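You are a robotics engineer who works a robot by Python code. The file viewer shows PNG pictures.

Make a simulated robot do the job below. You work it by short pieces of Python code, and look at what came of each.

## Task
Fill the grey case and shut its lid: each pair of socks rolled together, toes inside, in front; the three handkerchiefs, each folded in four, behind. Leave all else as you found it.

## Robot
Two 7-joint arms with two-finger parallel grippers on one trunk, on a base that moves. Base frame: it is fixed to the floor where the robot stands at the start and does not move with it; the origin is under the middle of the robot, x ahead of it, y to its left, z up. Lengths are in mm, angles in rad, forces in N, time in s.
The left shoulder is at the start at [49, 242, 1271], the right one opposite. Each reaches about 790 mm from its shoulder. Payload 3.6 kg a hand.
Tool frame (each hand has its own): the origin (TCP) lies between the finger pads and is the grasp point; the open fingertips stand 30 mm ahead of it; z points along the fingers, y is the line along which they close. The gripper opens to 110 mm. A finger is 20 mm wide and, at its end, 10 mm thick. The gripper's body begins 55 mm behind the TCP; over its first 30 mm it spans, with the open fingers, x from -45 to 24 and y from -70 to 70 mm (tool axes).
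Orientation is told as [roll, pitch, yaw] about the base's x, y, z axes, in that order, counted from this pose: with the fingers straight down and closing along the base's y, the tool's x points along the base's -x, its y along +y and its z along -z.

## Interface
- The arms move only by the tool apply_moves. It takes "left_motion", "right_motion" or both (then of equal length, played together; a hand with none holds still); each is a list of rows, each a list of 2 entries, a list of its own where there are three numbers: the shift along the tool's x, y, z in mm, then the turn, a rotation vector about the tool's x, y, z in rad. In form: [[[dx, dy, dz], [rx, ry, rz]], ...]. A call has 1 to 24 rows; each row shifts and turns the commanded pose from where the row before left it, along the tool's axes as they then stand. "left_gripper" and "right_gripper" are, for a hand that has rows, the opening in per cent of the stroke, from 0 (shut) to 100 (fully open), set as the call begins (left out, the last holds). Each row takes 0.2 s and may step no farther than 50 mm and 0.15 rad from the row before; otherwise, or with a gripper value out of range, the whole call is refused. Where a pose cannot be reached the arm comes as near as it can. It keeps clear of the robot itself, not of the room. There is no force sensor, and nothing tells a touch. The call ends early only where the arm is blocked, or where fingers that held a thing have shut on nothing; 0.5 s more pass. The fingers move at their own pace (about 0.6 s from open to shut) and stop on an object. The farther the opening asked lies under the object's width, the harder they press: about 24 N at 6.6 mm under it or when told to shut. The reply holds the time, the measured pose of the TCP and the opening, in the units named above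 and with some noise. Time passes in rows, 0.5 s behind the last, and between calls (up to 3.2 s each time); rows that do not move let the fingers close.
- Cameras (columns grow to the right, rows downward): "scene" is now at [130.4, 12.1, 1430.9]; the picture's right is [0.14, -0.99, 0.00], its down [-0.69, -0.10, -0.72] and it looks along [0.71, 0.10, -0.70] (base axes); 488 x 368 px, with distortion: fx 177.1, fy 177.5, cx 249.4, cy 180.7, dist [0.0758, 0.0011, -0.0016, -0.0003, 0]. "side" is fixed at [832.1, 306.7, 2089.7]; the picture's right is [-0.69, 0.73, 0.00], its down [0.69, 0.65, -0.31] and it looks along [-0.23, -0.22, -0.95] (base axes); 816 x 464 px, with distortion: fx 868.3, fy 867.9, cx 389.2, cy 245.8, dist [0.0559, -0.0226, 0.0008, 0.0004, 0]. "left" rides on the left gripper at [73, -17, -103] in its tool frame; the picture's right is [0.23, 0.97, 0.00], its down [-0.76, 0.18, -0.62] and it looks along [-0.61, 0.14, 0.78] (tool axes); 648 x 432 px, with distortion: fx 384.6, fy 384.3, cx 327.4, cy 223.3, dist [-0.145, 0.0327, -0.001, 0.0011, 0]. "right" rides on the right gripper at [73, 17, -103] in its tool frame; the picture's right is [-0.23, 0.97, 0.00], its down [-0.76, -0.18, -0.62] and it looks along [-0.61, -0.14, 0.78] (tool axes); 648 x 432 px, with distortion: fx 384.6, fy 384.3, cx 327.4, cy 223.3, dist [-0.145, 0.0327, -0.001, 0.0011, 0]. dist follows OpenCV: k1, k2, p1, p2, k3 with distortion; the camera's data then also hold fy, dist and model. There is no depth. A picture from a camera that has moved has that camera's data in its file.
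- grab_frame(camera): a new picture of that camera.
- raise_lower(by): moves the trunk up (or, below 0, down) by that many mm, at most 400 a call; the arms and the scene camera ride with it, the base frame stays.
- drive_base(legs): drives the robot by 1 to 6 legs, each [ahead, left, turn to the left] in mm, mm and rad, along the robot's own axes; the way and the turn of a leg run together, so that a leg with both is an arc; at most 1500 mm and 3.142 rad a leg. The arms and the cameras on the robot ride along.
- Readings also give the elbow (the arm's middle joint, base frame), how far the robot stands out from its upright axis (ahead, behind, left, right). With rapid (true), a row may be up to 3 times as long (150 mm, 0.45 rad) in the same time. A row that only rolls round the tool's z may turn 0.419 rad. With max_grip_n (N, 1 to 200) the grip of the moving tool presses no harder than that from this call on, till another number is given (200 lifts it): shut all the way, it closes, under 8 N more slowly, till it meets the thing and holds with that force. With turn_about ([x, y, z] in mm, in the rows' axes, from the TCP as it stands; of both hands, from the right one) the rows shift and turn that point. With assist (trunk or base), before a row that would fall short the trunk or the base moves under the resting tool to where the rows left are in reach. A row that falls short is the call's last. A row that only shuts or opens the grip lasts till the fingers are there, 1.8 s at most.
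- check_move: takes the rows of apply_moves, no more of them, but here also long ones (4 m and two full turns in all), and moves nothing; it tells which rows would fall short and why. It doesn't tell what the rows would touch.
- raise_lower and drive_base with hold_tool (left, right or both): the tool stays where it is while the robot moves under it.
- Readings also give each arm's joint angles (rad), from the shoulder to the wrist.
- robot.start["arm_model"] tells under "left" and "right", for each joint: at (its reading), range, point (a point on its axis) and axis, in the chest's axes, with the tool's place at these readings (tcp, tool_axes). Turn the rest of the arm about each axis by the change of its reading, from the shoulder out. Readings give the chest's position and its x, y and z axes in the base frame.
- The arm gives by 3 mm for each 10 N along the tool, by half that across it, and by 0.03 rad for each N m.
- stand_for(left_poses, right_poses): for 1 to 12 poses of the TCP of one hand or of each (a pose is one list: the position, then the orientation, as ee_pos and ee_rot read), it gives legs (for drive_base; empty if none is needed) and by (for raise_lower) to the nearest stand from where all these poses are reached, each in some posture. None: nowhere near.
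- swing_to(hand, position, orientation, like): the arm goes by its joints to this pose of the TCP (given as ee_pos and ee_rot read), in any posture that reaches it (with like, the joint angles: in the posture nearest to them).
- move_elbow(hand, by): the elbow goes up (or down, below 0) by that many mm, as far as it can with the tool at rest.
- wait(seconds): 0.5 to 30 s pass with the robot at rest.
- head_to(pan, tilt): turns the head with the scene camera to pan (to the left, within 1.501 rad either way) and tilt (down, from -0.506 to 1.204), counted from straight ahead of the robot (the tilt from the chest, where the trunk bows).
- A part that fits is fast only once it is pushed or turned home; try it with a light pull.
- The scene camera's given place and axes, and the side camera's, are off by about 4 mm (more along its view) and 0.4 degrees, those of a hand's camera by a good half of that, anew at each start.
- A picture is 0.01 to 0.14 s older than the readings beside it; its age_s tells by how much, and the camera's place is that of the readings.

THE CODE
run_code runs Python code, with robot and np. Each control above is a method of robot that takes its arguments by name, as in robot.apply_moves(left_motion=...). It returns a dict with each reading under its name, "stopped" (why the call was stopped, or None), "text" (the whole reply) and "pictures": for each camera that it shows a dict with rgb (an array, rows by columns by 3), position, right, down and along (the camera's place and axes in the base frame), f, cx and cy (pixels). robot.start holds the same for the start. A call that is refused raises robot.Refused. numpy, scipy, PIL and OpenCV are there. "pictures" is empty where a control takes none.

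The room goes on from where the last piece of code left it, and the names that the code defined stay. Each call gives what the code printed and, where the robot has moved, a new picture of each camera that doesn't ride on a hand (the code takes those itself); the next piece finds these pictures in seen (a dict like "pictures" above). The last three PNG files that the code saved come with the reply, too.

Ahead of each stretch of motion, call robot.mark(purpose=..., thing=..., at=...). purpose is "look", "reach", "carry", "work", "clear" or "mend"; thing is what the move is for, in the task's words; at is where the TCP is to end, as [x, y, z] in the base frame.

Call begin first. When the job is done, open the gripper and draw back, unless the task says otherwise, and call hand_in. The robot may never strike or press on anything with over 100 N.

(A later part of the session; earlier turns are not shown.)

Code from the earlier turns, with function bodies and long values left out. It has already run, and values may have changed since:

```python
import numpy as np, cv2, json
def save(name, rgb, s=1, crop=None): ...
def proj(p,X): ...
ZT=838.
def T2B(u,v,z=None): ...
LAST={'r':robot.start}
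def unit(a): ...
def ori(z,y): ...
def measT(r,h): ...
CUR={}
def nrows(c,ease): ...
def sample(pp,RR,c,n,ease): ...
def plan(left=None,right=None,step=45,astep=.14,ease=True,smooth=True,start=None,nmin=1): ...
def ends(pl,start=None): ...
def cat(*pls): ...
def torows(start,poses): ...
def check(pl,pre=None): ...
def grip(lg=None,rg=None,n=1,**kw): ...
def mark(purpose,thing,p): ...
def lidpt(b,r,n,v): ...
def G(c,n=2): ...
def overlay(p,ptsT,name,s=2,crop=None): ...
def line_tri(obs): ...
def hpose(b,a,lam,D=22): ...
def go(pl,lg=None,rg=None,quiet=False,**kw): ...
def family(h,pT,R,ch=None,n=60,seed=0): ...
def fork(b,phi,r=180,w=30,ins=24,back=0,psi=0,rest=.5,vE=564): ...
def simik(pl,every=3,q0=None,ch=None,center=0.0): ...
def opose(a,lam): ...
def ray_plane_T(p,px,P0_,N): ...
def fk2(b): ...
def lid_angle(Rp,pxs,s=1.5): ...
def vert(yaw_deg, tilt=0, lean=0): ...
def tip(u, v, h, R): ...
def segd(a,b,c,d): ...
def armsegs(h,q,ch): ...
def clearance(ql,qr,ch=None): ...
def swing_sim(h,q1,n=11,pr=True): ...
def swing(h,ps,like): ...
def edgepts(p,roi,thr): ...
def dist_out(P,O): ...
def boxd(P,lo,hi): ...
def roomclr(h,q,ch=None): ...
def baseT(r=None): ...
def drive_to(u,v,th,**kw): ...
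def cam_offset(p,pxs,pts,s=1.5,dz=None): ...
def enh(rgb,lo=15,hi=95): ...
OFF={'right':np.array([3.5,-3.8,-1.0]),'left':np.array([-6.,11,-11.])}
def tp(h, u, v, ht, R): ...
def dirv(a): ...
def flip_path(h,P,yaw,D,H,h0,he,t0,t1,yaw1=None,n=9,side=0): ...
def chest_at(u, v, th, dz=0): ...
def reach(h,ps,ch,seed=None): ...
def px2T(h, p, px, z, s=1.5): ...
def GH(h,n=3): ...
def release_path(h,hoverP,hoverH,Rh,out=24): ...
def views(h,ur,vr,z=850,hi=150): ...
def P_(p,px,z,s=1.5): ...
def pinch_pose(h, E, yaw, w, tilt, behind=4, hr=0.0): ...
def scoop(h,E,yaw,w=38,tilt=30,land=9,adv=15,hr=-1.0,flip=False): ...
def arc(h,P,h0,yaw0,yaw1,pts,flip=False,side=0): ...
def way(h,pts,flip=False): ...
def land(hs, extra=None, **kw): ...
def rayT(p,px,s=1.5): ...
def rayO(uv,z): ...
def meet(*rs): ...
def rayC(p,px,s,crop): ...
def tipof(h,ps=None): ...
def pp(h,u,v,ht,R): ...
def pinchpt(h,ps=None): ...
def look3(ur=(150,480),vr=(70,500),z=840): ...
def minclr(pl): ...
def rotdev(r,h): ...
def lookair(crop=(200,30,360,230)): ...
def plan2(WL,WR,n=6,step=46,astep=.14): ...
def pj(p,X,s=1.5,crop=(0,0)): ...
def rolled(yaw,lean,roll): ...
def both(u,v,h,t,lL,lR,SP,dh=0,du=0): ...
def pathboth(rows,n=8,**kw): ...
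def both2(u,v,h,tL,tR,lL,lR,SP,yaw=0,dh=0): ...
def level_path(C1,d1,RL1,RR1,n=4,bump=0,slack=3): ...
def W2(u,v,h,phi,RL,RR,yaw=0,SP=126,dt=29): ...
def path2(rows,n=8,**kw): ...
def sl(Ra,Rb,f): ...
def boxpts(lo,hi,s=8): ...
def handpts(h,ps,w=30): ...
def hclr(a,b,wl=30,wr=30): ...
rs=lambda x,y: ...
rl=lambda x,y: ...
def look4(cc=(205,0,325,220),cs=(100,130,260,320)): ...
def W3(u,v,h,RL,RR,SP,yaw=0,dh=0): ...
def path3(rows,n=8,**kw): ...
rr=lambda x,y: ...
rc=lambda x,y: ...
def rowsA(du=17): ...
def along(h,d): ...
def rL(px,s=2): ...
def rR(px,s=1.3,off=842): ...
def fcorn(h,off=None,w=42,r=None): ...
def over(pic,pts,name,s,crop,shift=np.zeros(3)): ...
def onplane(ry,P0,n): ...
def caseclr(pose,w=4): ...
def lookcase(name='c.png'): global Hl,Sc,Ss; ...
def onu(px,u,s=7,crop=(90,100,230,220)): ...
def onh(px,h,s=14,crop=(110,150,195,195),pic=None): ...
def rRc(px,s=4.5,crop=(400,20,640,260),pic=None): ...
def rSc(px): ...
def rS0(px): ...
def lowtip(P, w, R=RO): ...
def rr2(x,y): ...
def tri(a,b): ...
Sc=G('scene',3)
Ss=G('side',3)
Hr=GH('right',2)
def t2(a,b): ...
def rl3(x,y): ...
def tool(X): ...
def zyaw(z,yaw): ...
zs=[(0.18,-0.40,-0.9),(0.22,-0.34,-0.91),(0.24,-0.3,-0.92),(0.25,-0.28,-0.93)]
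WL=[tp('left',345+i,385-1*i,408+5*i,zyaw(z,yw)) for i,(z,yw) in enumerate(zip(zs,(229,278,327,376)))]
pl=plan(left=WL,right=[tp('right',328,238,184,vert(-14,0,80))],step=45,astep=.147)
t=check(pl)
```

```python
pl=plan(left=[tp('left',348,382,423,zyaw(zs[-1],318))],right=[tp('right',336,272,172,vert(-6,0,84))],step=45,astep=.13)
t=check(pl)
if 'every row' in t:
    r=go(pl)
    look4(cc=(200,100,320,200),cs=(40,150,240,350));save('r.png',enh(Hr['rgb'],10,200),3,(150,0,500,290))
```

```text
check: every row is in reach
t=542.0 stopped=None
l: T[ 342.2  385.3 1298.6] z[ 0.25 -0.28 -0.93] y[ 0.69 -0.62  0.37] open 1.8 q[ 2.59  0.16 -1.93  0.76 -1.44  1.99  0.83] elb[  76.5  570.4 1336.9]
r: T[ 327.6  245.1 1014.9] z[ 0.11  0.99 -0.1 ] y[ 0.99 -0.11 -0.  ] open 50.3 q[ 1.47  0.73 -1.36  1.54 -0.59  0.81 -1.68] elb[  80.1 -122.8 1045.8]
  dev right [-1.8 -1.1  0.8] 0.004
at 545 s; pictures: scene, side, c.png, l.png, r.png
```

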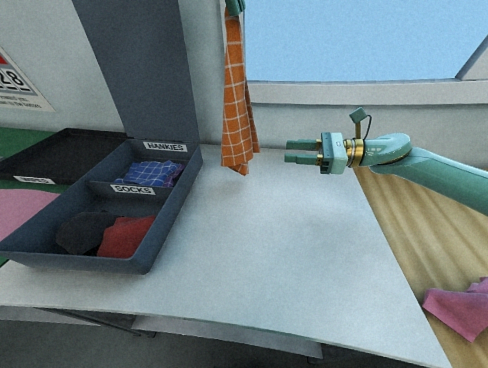

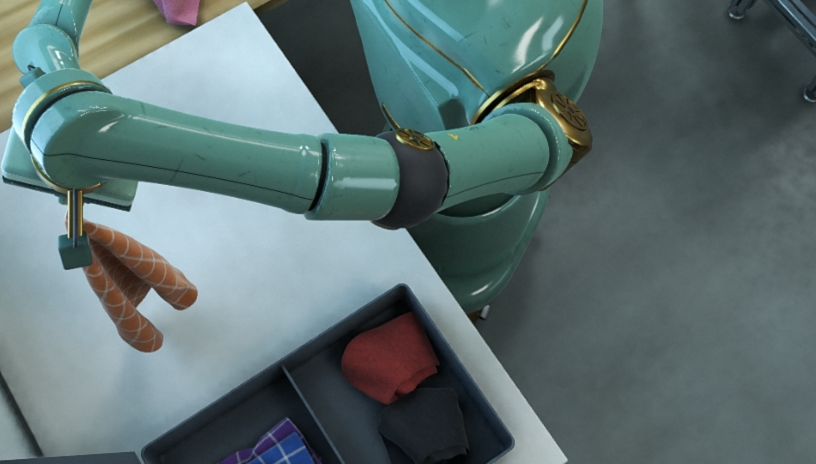

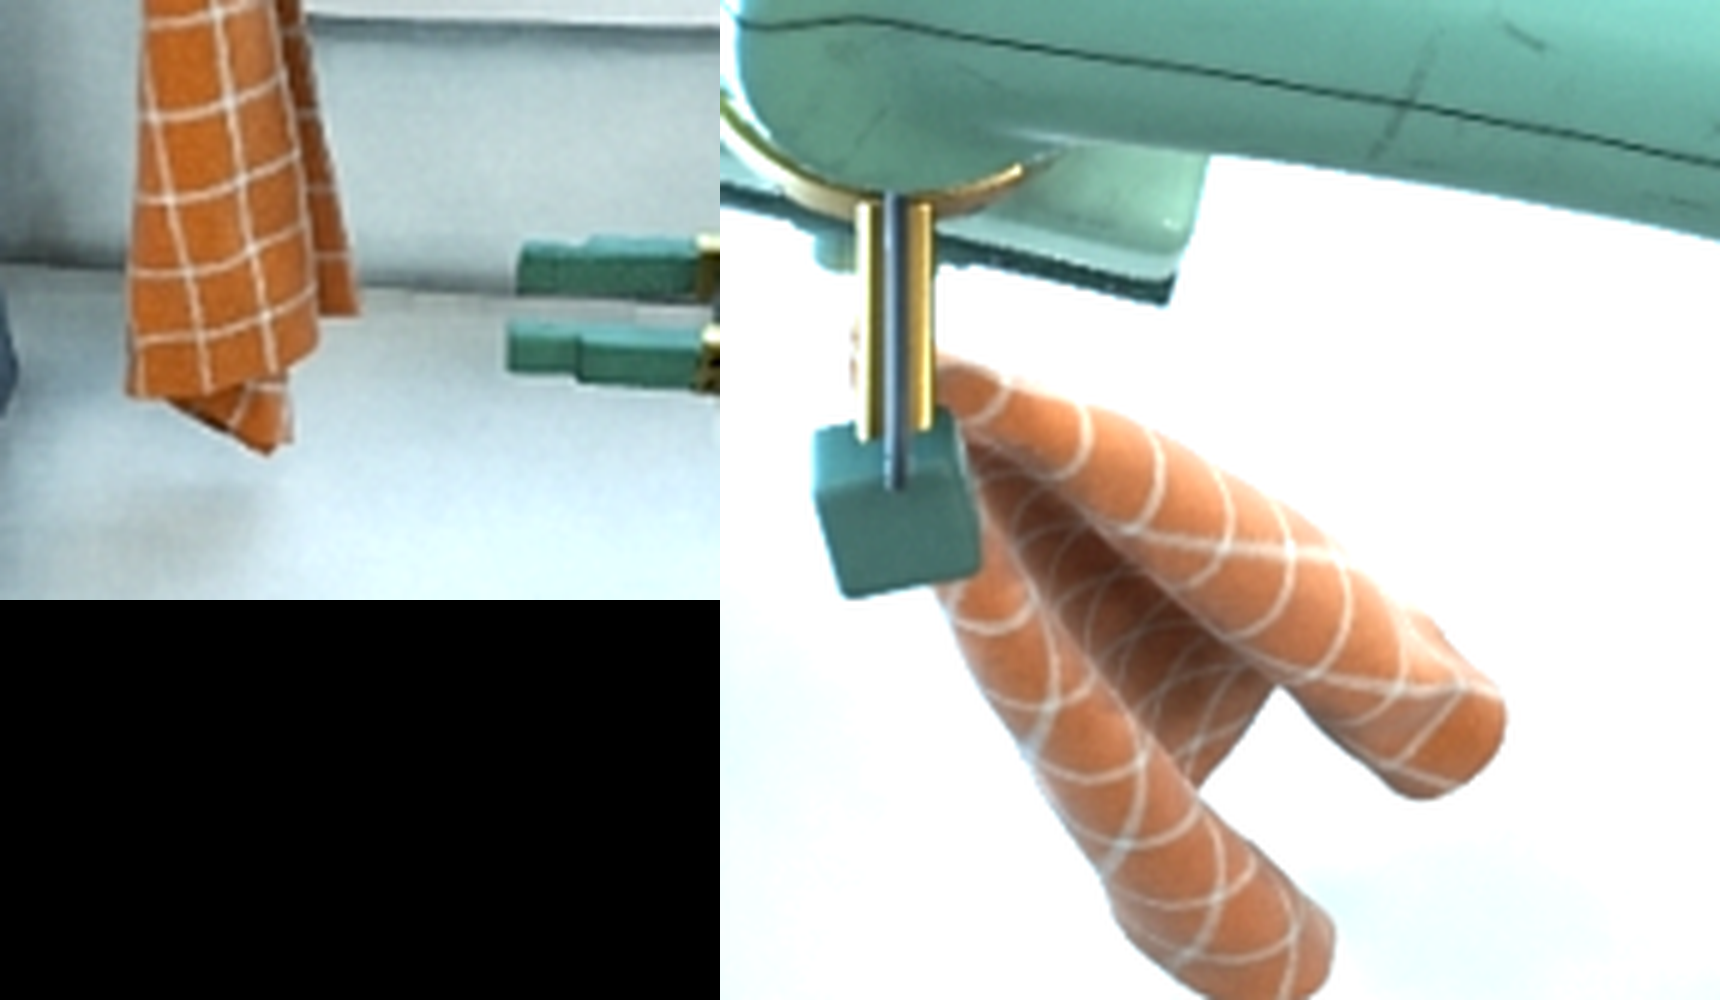

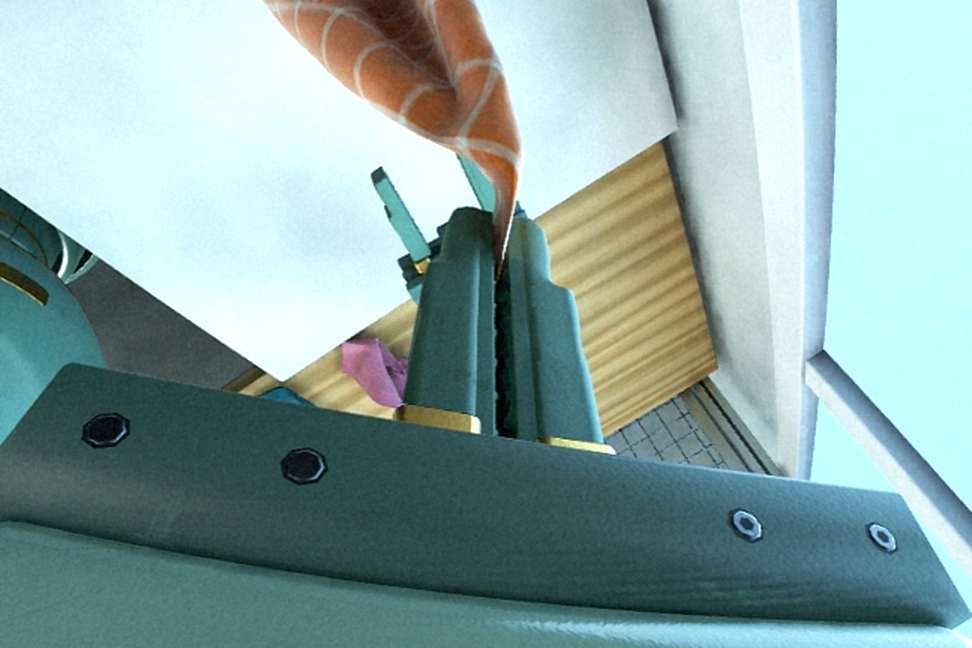

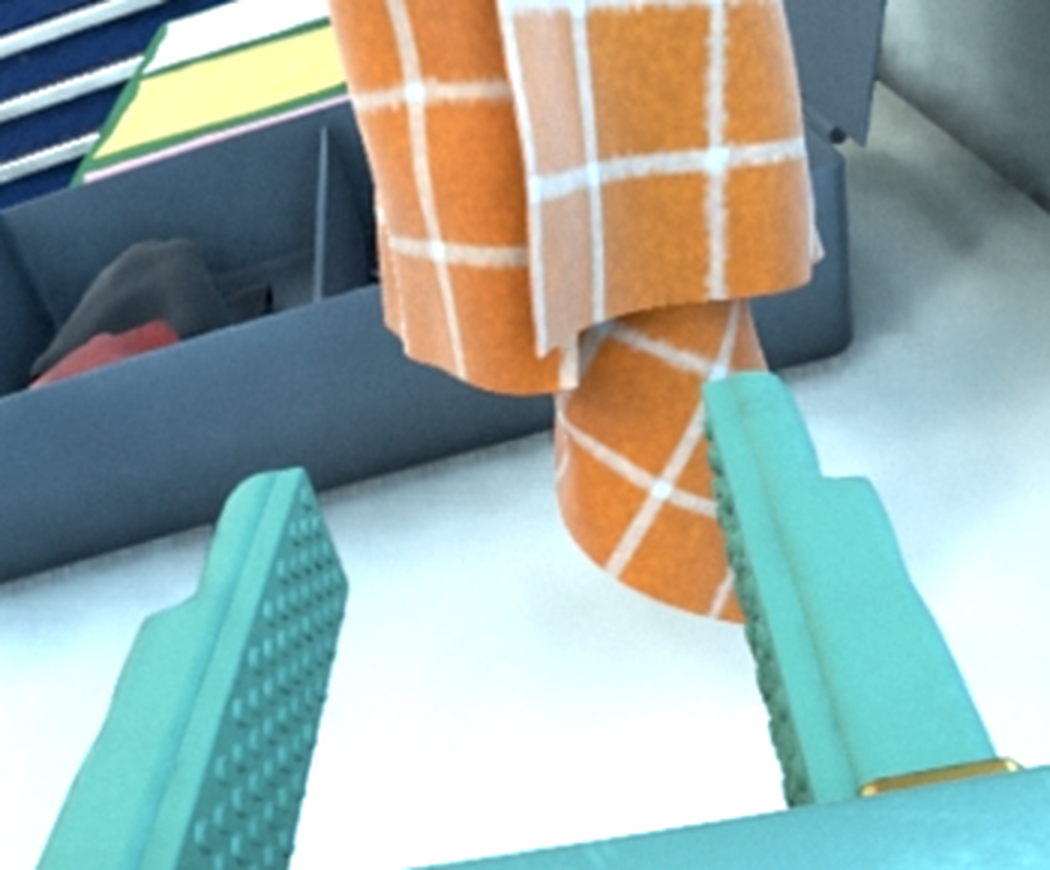

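```python
cR=(150,0,500,290)
def rr3(x,y):
    o,d=rayC(Hr,(x,y),3,cR);return o+OFF['right'],d
p,R=measT(LAST['r'],'right');T0=p+30*R[:,2]+OFF['right']
C,e=meet(rr3(543,357),rc(361,315));print('corner',C,e,tool(C))
U,e=meet(rr3(533,188),rc(352,257));print('up1',U,e,tool(U),np.linalg.norm(U-C))
U2,e=meet(rr3(508,5),rc(337,190));print('up2',U2,e,tool(U2),np.linalg.norm(U2-U))
o,d=rr3(600,322)
for v in range(345,385,8):
    X=o+d*(v-o[1])/d[1]-[0,0,ZT];print('b1',X.round(),round(np.linalg.norm(X-C)),tool(X),((proj(Sc,T2B(*(X+[0,0,ZT])))[0]+.5-[200,100])*6).round())
print('other lobe',meet(rr3(570,388),rc(317,345)),meet(rr3(462,375),rc(270,372)))
print('fingers',meet(rr3(300,467),rc(507,325)),meet(rr3(706,382),rc(517,245)),[(k,(X-[0,0,ZT]).round()) for k,X in fcorn('right',w=50).items() if k[1]==1 and k[2]==0])
```

```text
corner [345.  338.2 155.5] [2.3, 2.3] [-10.2   3.4  69.4]
up1 [350.1 344.2 184. ] [1.0, 1.0] [18.8  7.8 73. ] 29.56788798680082
up2 [353.8 352.  213.5] [1.4, 1.4] [49.  10.6 78.1] 30.73727378932621
b1 [356. 345. 154.] 13 [-11.3  13.8  77.6] [350. 308.]
b1 [357. 353. 149.] 20 [-14.6  13.6  86. ] [333. 314.]
b1 [357. 361. 145.] 28 [-18.   13.3  94.4] [316. 319.]
b1 [358. 369. 141.] 36 [-21.3  13.1 102.8] [300. 325.]
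b1 [359. 377. 137.] 45 [-24.7  12.8 111.2] [284. 330.]
other lobe (array([348.9, 359.1, 134.6]), [1.6, 1.6]) (array([326.5, 378.8, 134. ]), [1.7, 1.7])
fingers (array([308.4, 276. , 182.2]), [1.3, 1.3]) (array([363.7, 270.4, 183.8]), [3.4, 3.4]) [((-1, 1, 0), array([310., 275., 183.])), ((1, 1, 0), array([359., 269., 183.]))]
at 545 s; pictures: none, as the robot has not moved
```

```python
RC=vert(-20,0,85);TC=np.array([353.5,354,163.5])
mark('reach','orange handkerchief: neighbouring corner',TC+[0,0,ZT])
pl=plan(right=[tp('right',*(TC-42*RC[:,2]),RC),tp('right',*TC,RC)],step=24)
t=check(pl);simik(pl,3)
if 'every row' in t:
    r=go(pl,rg=36)
    look4(cc=(200,100,320,200),cs=(40,150,240,350));save('r.png',enh(Hr['rgb'],10,200),3,(150,0,500,290))
```

```text
check: every row is in reach
r 0 [ 327.  257. 1013.] [ 1.45  0.73 -1.37  1.61 -0.58  0.65 -1.61] err 0.0 0.0 elb [  79. -124. 1043.]
r 3 [ 335.  320. 1006.] [ 1.49  0.61 -1.47  1.68 -0.55  0.21 -1.39] err 0.0 0.0 elb [ 101.  -92. 1042.]
r 4 [ 340.  330. 1005.] [ 1.49  0.57 -1.47  1.65 -0.55  0.21 -1.38] err 0.0 0.0 elb [ 106.  -83. 1041.]
t=546.1 stopped=None
l: T[ 340.9  384.8 1298.8] z[ 0.25 -0.28 -0.93] y[ 0.69 -0.62  0.37] open 1.8 q[ 2.59  0.17 -1.93  0.77 -1.44  1.99  0.83] elb[  75.4  571.1 1337.1]
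r: T[ 337.4  328.9 1006.5] z[ 0.34  0.94 -0.08] y[ 0.94 -0.34 -0.  ] open 36.2 q[ 1.48  0.58 -1.46  1.66 -0.56  0.21 -1.38] elb[ 104.4  -83.9 1040. ]
  dev right [-2.3 -0.8  1.4] 0.01
at 546 s; pictures: scene, side, c.png, l.png, r.png
```

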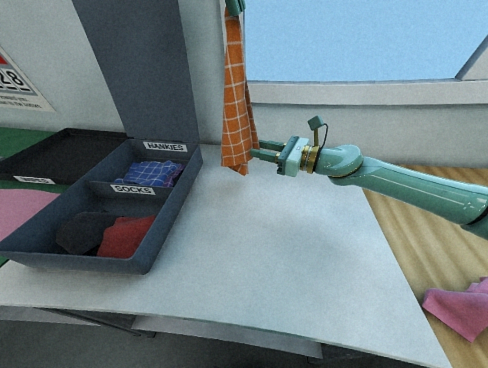

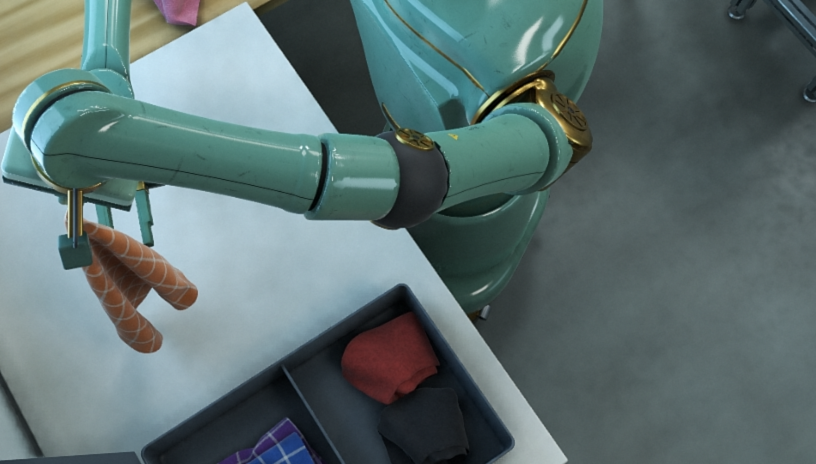

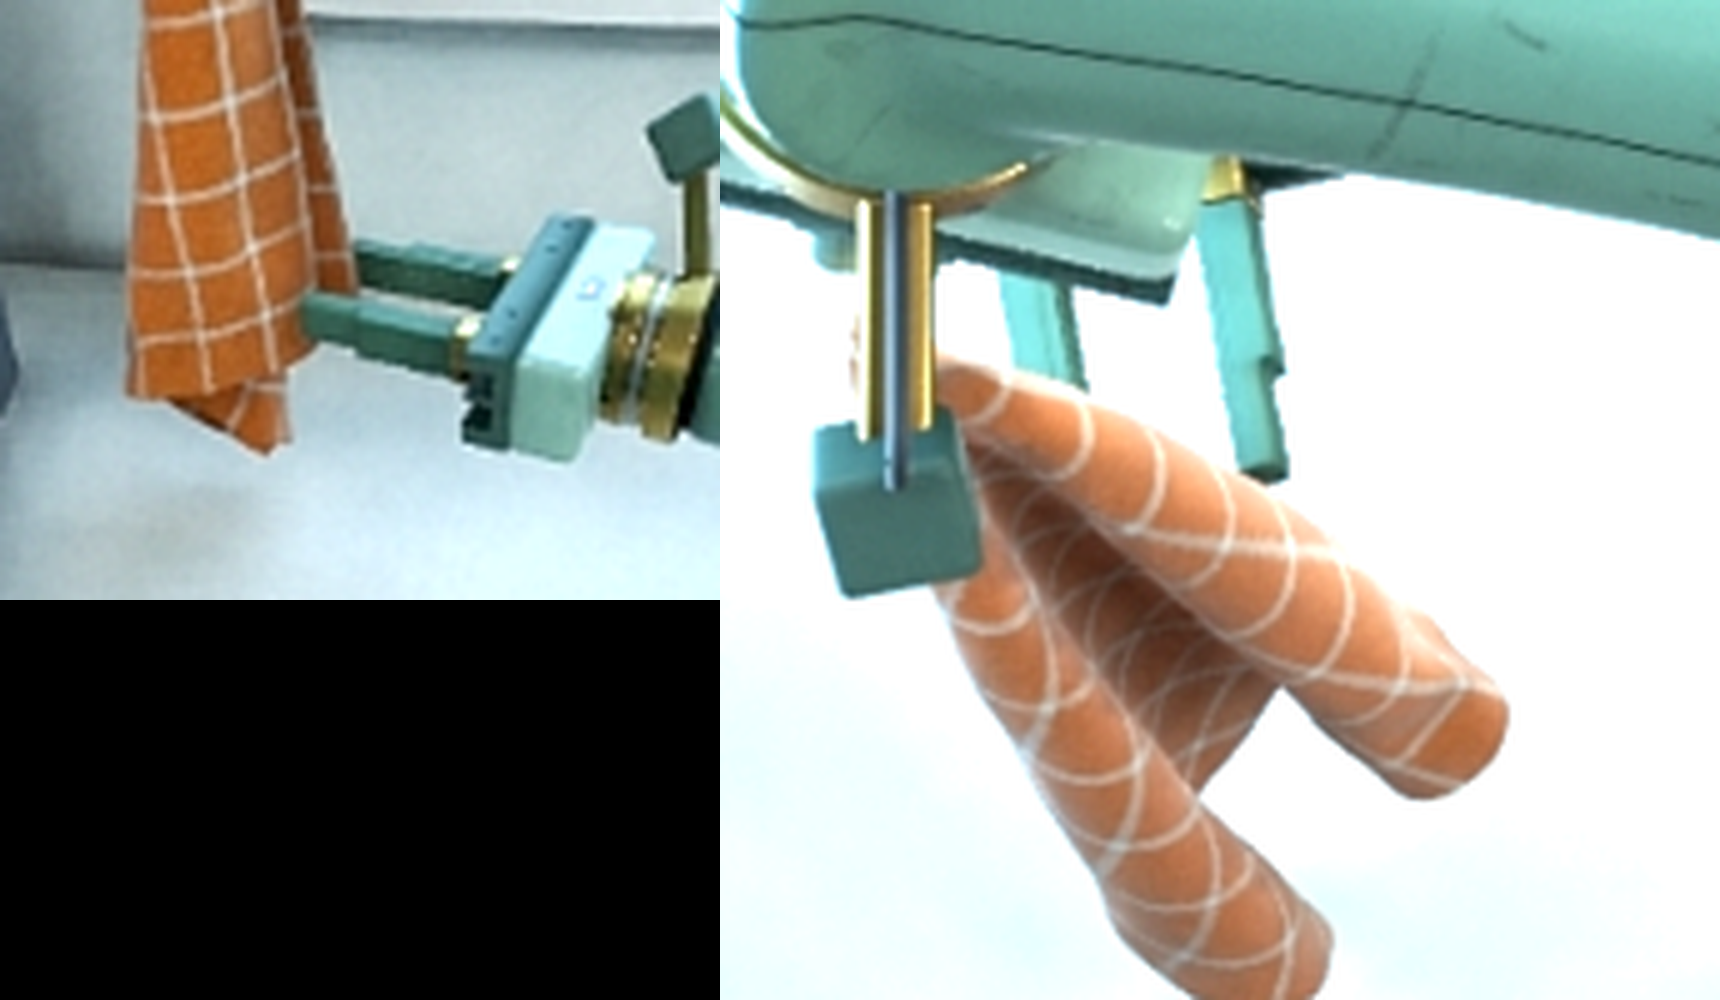

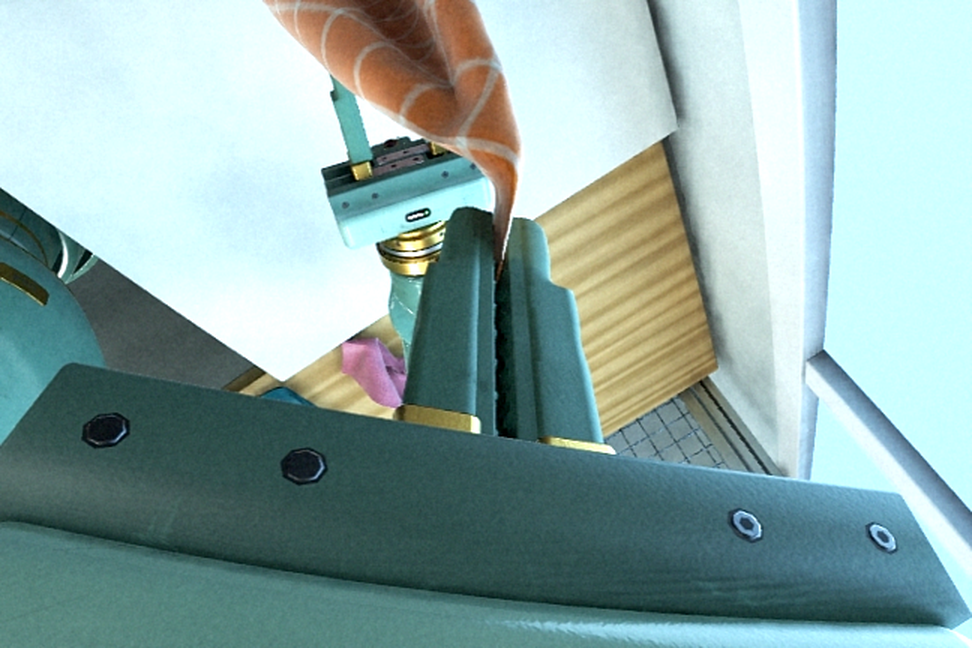

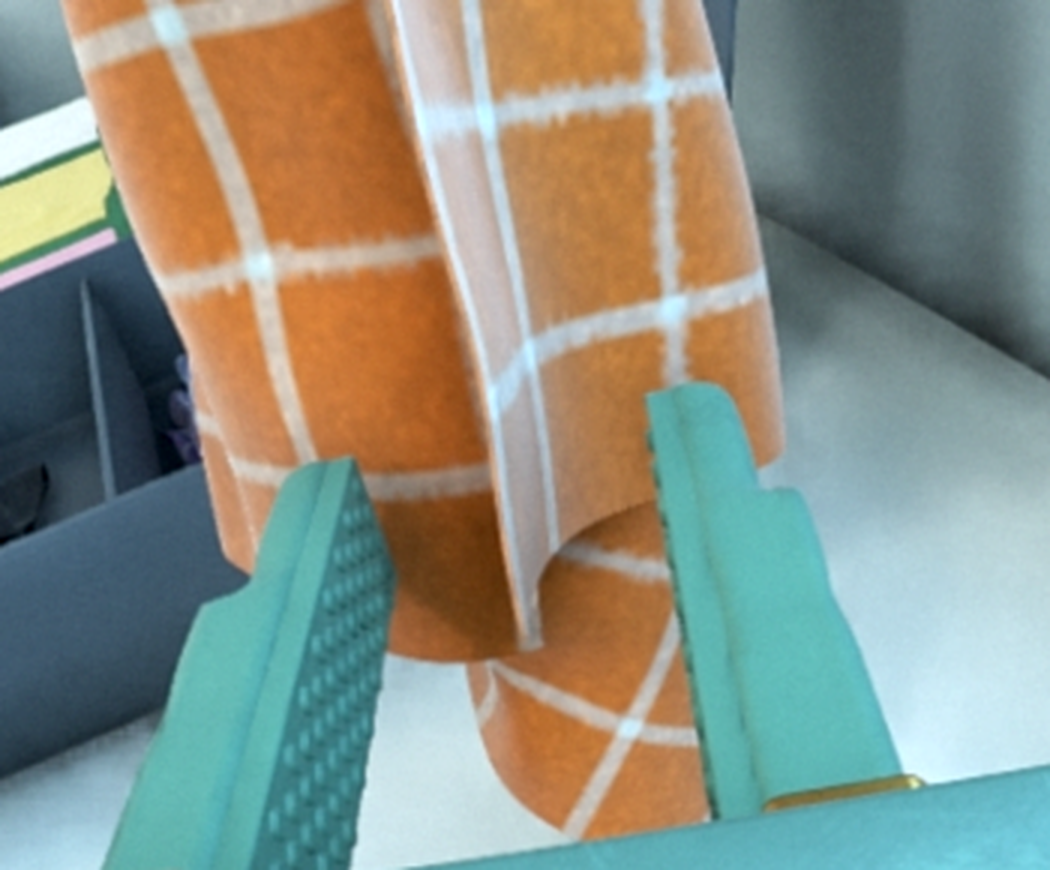

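```python
p,R=CUR['right']
r=go({'right':[(p+R@np.array([0,0,1.5]),R)]*2},rg=0)
Hr=GH('right',2);save('r.png',enh(Hr['rgb'],10,200),3,(150,0,500,290))
print(pinchpt('left'),pinchpt('right'),np.linalg.norm(pinchpt('left')-pinchpt('right')))
```

```text
t=546.7 stopped=None
l: T[ 341.1  384.9 1298.7] z[ 0.25 -0.28 -0.93] y[ 0.69 -0.62  0.37] open 1.8 q[ 2.59  0.17 -1.93  0.77 -1.44  1.99  0.83] elb[  75.4  571.1 1337.1]
r: T[ 338.6  330.3 1006.7] z[ 0.34  0.94 -0.08] y[ 0.94 -0.34 -0.01] open 1.8 q[ 1.49  0.58 -1.46  1.65 -0.56  0.21 -1.37] elb[ 105.2  -82.6 1039.9]
  dev right [-1.7 -0.9  1.7] 0.008
[348. 382. 423.] [354.01107798 355.40417521 163.36926639] 261.05859264109813
at 547 s; pictures: scene, side, r.png
```

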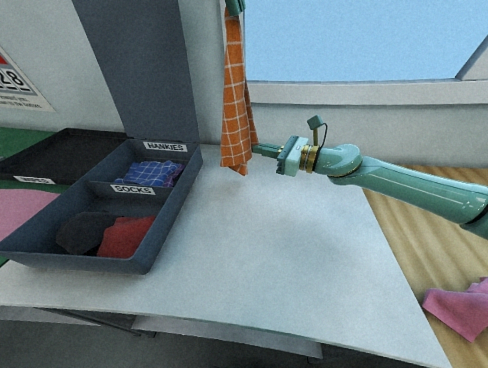

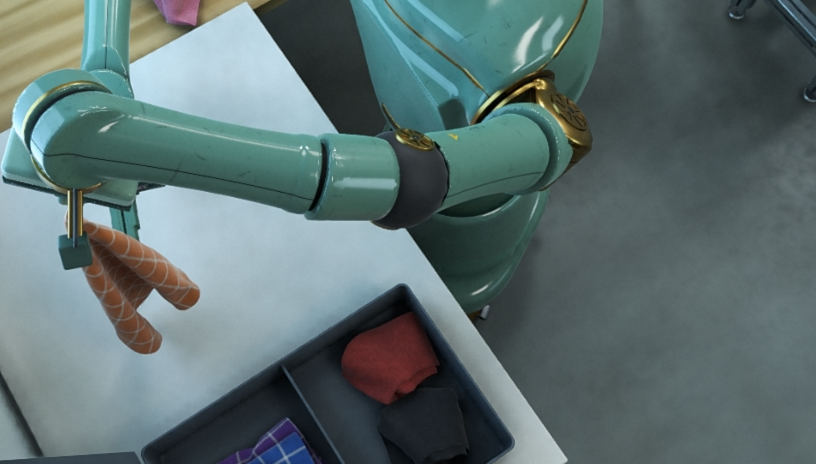

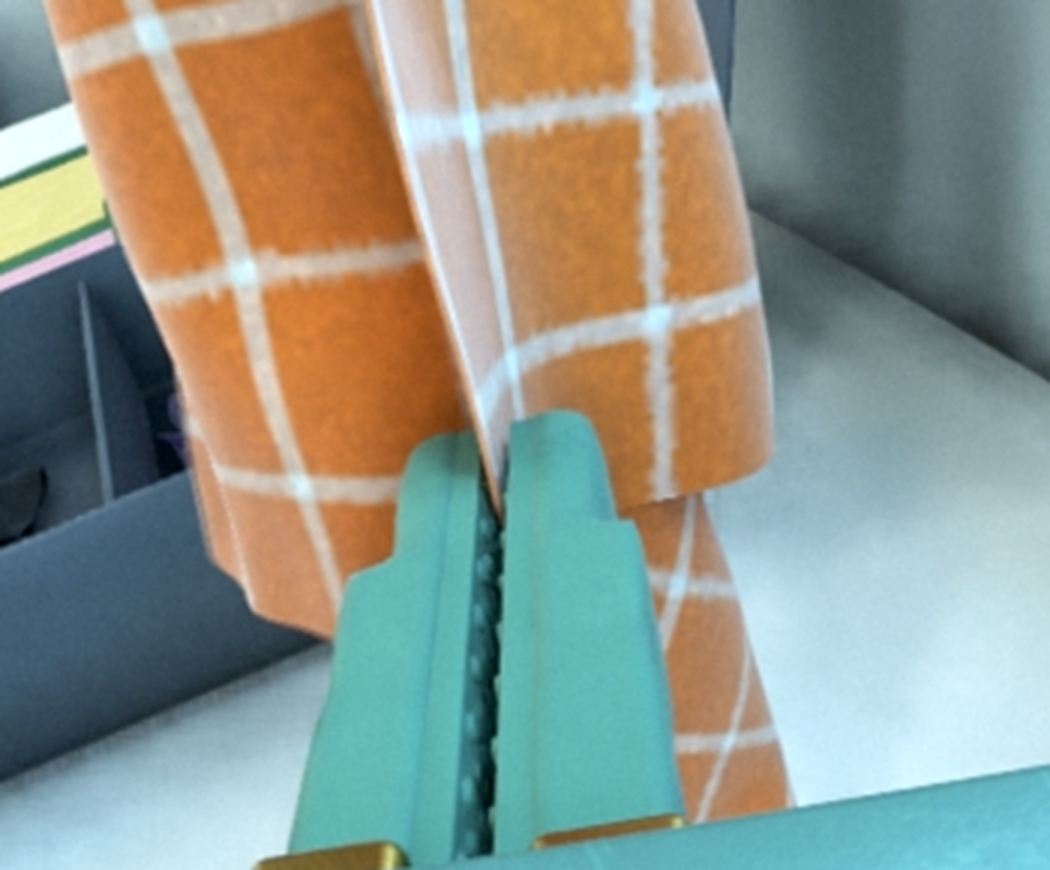

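```python
OFF['left']=np.array([-2,9,-11.])
RLh=vert(272,32,10);RRh=vert(0,24,14)
WL,WR=level_path((392,340,300),(0,264,0),RLh,RRh,n=4,bump=10,slack=8)
pl=plan2(WL,WR,n=8)
t=check(pl);simik(pl,3);print(len(pl['left']),[round(np.linalg.norm(pinchpt('left',a)-pinchpt('right',b))) for a,b in zip(pl['left'],pl['right'])],min(hclr(a,b,4,4)[0] for a,b in zip(pl['left'],pl['right'])),caseclr(pl['left'][-1]))
```

```text
check: every row is in reach
l 0 [ 344.  394. 1298.] [ 2.59  0.19 -1.93  0.78 -1.44  1.98  0.79] err 0.0 0.0 elb [  77.  579. 1336.]
l 3 [ 354.  430. 1289.] [ 2.56  0.31 -1.9   0.86 -1.42  1.92  0.61] err 0.0 0.0 elb [  79.  616. 1325.]
l 6 [ 369.  464. 1251.] [ 2.47  0.46 -1.85  0.98 -1.4   1.8   0.4 ] err 0.0 0.0 elb [  85.  660. 1298.]
l 9 [ 382.  477. 1199.] [ 2.36  0.55 -1.81  1.07 -1.36  1.69  0.22] err 0.0 0.0 elb [  95.  686. 1265.]
l 11 [ 388.  478. 1174.] [ 2.3   0.58 -1.79  1.09 -1.35  1.64  0.13] err 0.0 0.0 elb [ 100.  692. 1250.]
r 0 [ 342.  321. 1011.] [ 1.59  0.6  -1.56  1.66 -0.57  0.21 -1.32] err 0.0 0.0 elb [ 109.  -89. 1067.]
r 3 [ 352.  274. 1045.] [ 2.05  0.63 -1.94  1.67 -0.64  0.35 -1.16] err 0.0 0.0 elb [ 100. -100. 1179.]
r 6 [ 363.  229. 1097.] [ 2.43  0.52 -2.2   1.56 -0.8   0.68 -1.12] err 0.0 0.0 elb [  75.  -72. 1275.]
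r 9 [ 373.  209. 1145.] [ 2.61  0.34 -2.31  1.38 -0.93  1.02 -1.24] err 0.0 0.0 elb [  60.  -21. 1326.]
r 11 [ 377.  205. 1166.] [ 2.65  0.25 -2.36  1.29 -0.99  1.16 -1.31] err 0.0 0.0 elb [  55.    6. 1340.]
12 [259, 257, 256, 256, 255, 255, 256, 257, 258, 259, 261, 264] 176.0 {'R': 223, 'L': 354, 'D': 259, 'B': 235, 'lid': 78}
at 547 s; pictures: scene, side
```

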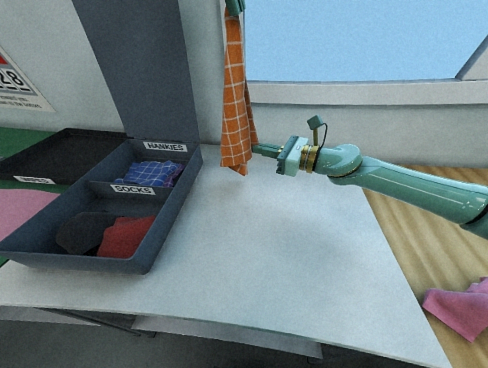

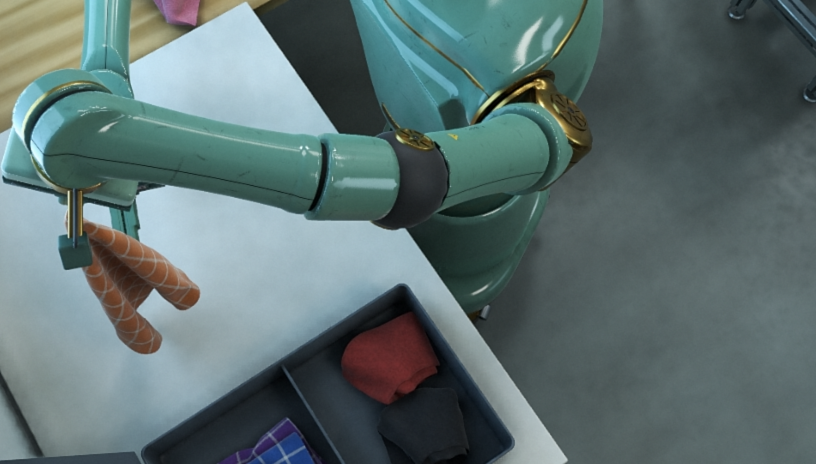

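```python
mark('work','orange handkerchief: spread it between both hands',[392,340,ZT+300])
r=go(pl)
look4(cc=(190,50,340,220),cs=(0,90,220,330))
```

```text
t=550.1 stopped=None
l: T[ 387.7  478.1 1172.6] z[ 0.19 -0.52 -0.83] y[ 0.03 -0.85  0.53] open 1.8 q[ 2.3   0.58 -1.78  1.1  -1.35  1.64  0.15] elb[ 100.   693.3 1248. ]
r: T[ 374.9  202.8 1165.9] z[ 0.39  0.24 -0.89] y[ 0.91 -0.    0.41] open 1.8 q[ 2.58  0.33 -2.18  1.3  -1.21  1.25 -1.25] elb[  64.8  -14.3 1322. ]
  dev right [-1.7 -1.7  0.3] 0.005
at 552 s; pictures: scene, side, r.png, c.png, l.png
```

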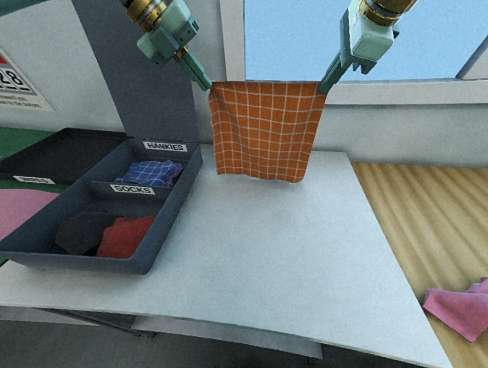

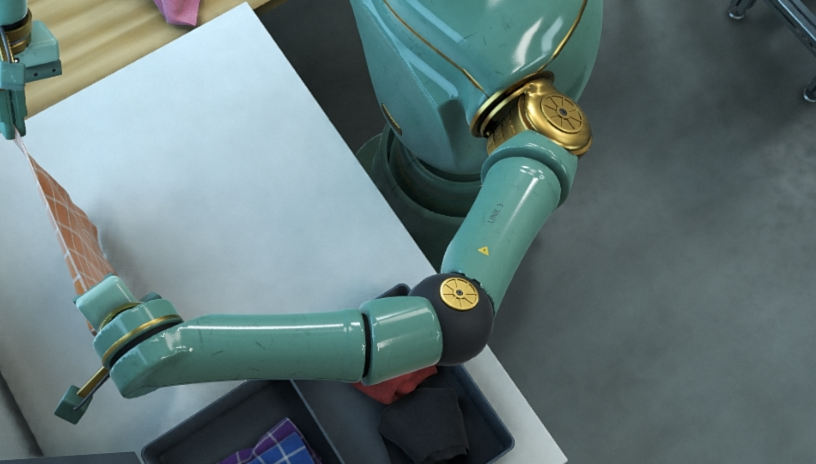

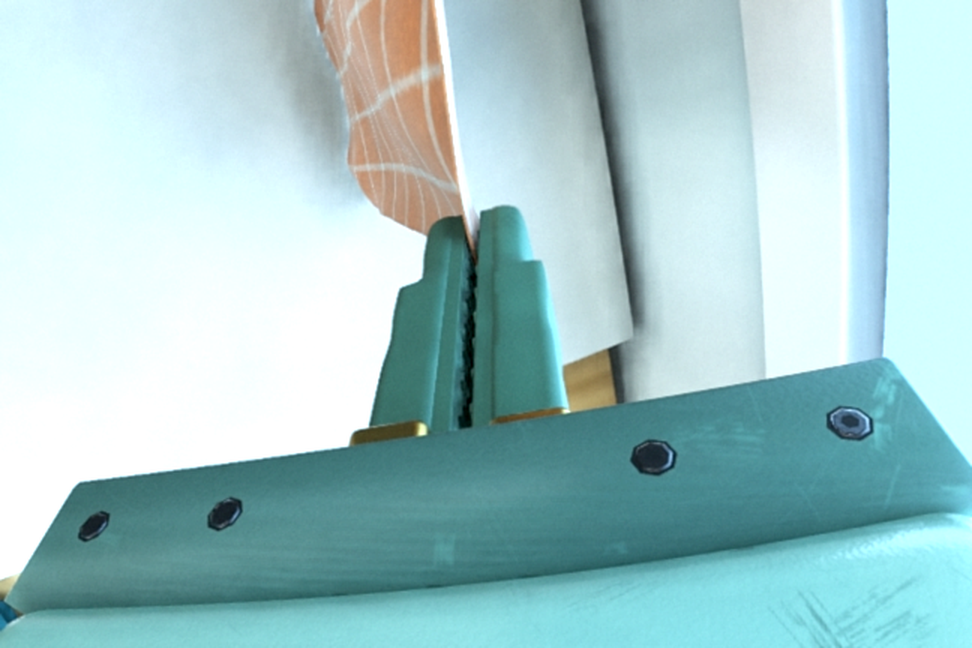

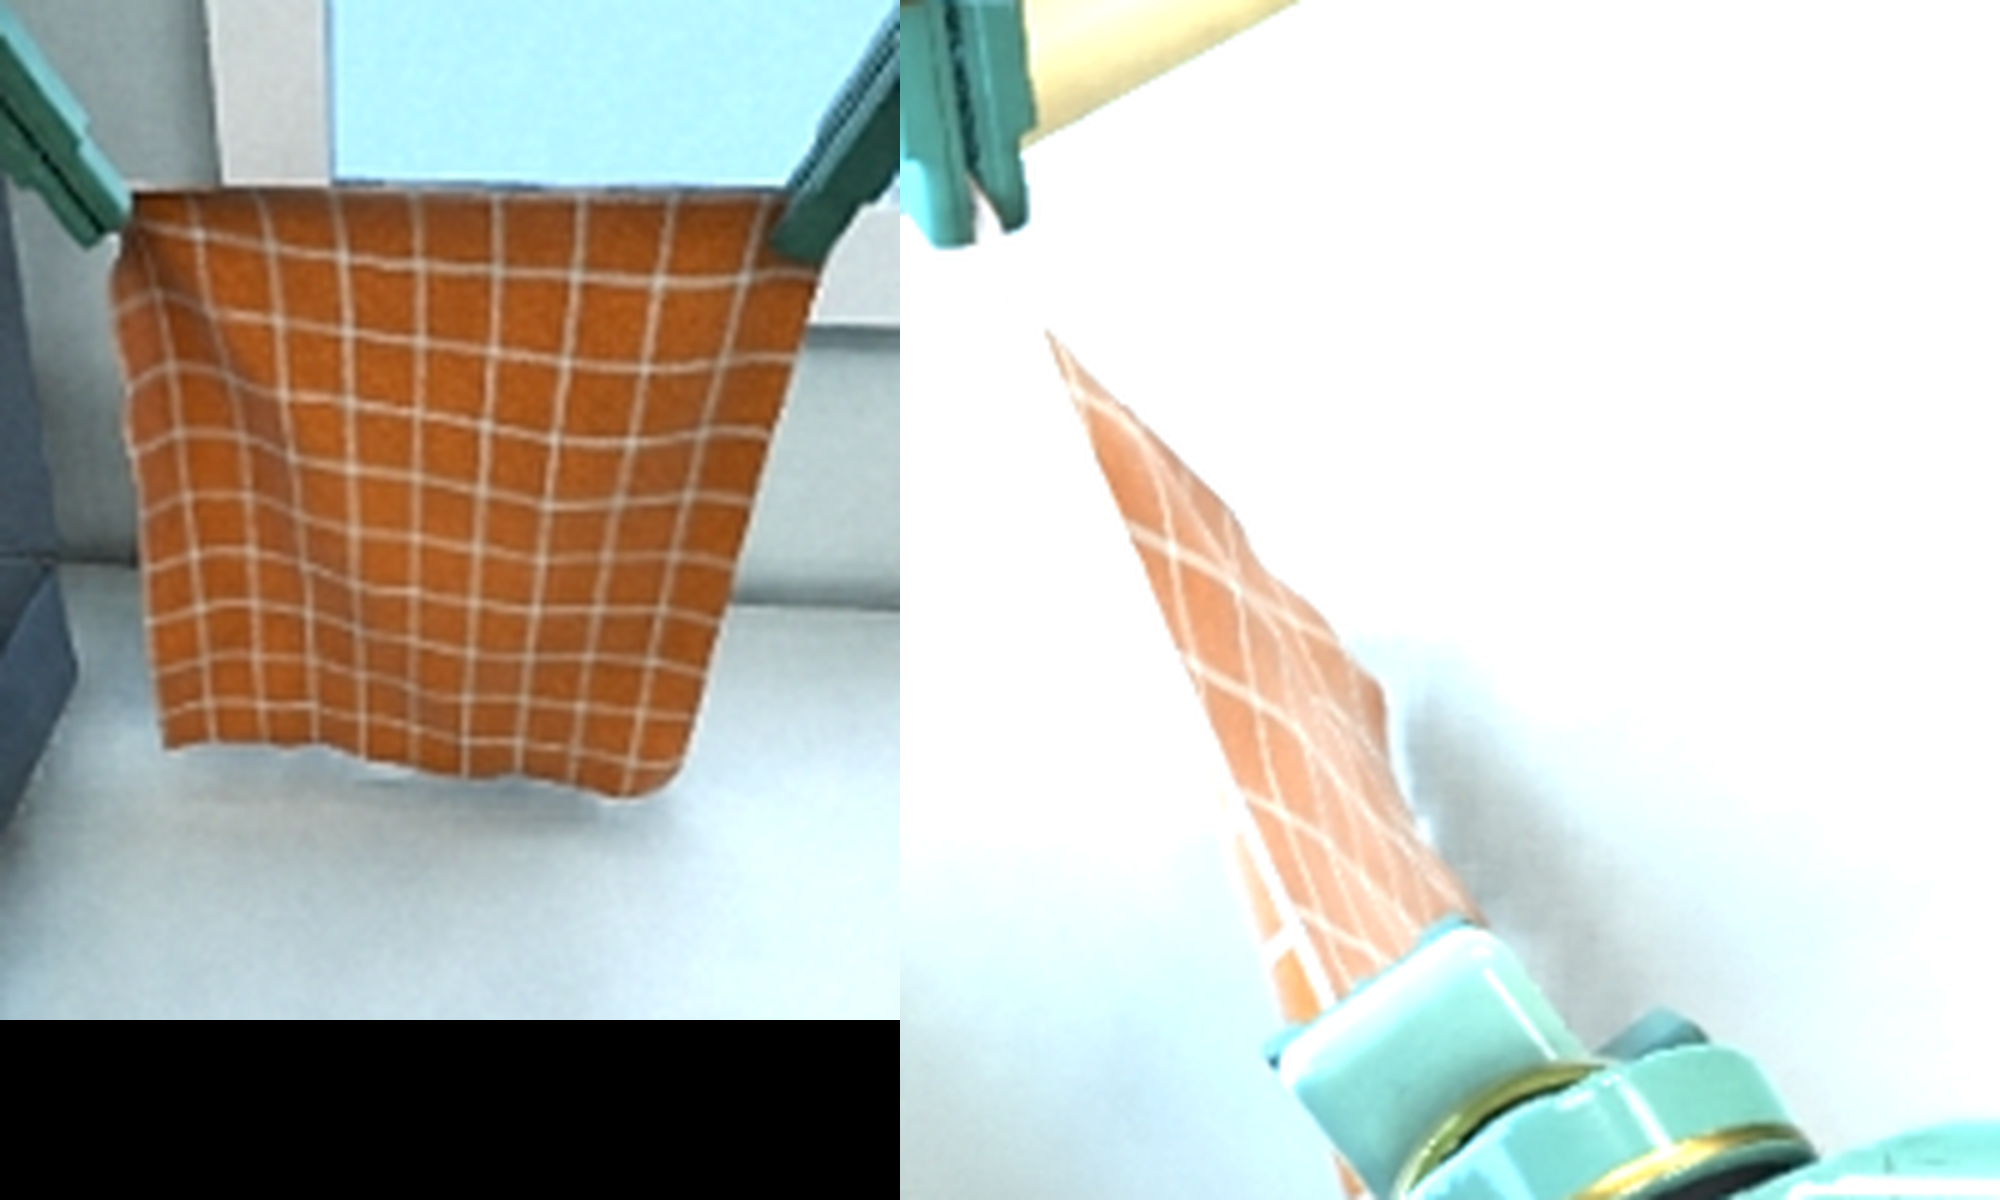

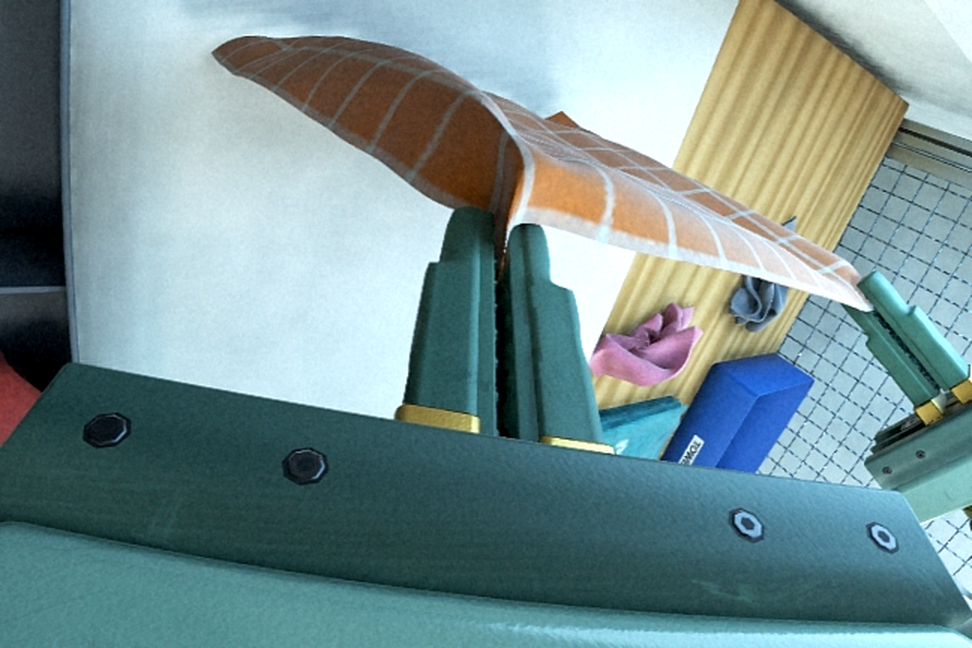

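```python
rows=[]
for i,(u,v,h) in enumerate([(372,338,256),(324,335,205),(274,333,155),(222,331,105),(169,330,57),(122,330,16)]):
    f=(i+1)/6
    rows.append((u,v,h,vert(272-2*f,32-20*f,10-4*f),vert(0,24-13*f,14-4*f),264-2*f))
pl=path3(rows,n=12,step=42)
t=check(pl);simik(pl,4)
print([min(v for v in caseclr(a,24).values() if v is not None) for a in pl['left']])
```

```text
check: every row is in reach
l 0 [ 385.  478. 1163.] [ 2.29  0.59 -1.79  1.13 -1.36  1.62  0.16] err 0.0 0.0 elb [  99.  697. 1245.]
l 4 [ 315.  470. 1075.] [ 2.27  0.78 -1.84  1.65 -1.47  1.41  0.48] err 0.0 0.0 elb [  75.  746. 1222.]
l 8 [197. 461. 961.] [ 2.22  0.91 -1.99  2.21 -1.77  1.22  0.95] err 0.0 0.0 elb [  56.  776. 1196.]
l 12 [121. 458. 894.] [ 2.13  0.87 -2.11  2.46 -2.09  1.2   1.3 ] err 0.0 0.0 elb [  71.  768. 1178.]
r 0 [ 373.  204. 1154.] [ 2.57  0.33 -2.19  1.32 -1.21  1.24 -1.23] err 0.0 0.0 elb [  68.  -14. 1319.]
r 4 [ 304.  200. 1065.] [ 2.6   0.44 -2.27  1.76 -1.3   1.01 -0.88] err 0.0 0.0 elb [  55.  -48. 1317.]
r 8 [188. 197. 951.] [ 2.61  0.41 -2.45  2.25 -1.63  0.68 -0.22] err 0.0 0.0 elb [  56.  -43. 1319.]
r 12 [113. 198. 884.] [ 2.47  0.32 -2.49  2.45 -2.15  0.69  0.36] err 0.0 0.0 elb [  89.  -20. 1291.]
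[78, 80, 87, 103, 123, 109, 93, 77, 54, 35, 23, 18, 17]
at 552 s; pictures: scene, side
```

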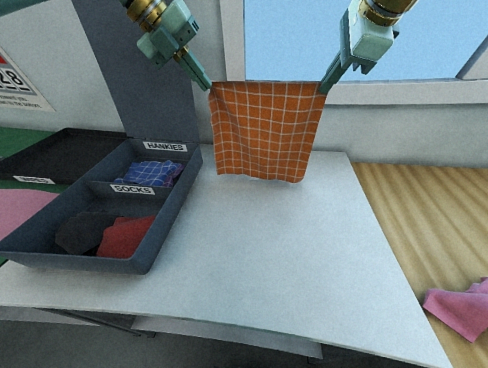

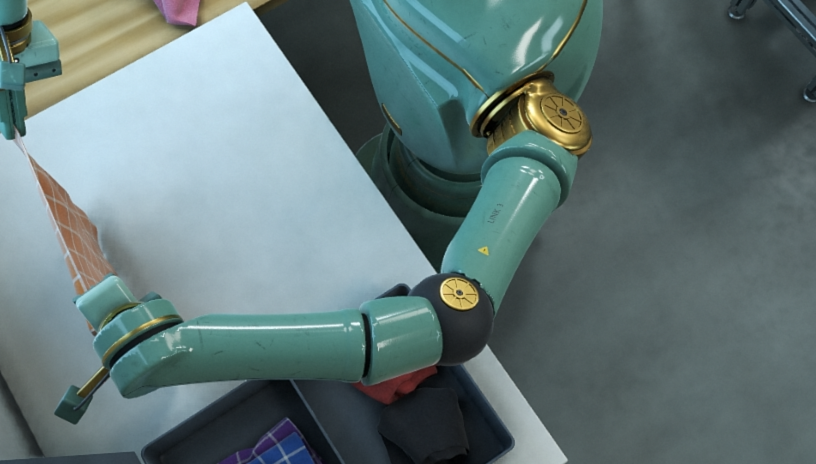

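```python
mark('work','orange handkerchief: lay it flat',[122,330,ZT+16])
r=go(pl)
Ss,Sc,Hl,Hr=look3(ur=(70,450),vr=(130,540))
```

```text
t=555.9 stopped=None
l: T[121.5 457.  893.3] z[ 0.11 -0.21 -0.97] y[-0.   -0.98  0.21] open 1.8 q[ 2.14  0.86 -2.12  2.46 -2.09  1.19  1.32] elb[  71.7  765.9 1181. ]
r: T[111.3 197.2 884.7] z[ 0.19  0.18 -0.97] y[ 0.98 -0.    0.19] open 1.8 q[ 2.29  0.51 -2.3   2.46 -2.19  0.97  0.13] elb[  96.1  -70.4 1238.9]
at 556 s; pictures: scene, side, o.png, c.png, h.png
```

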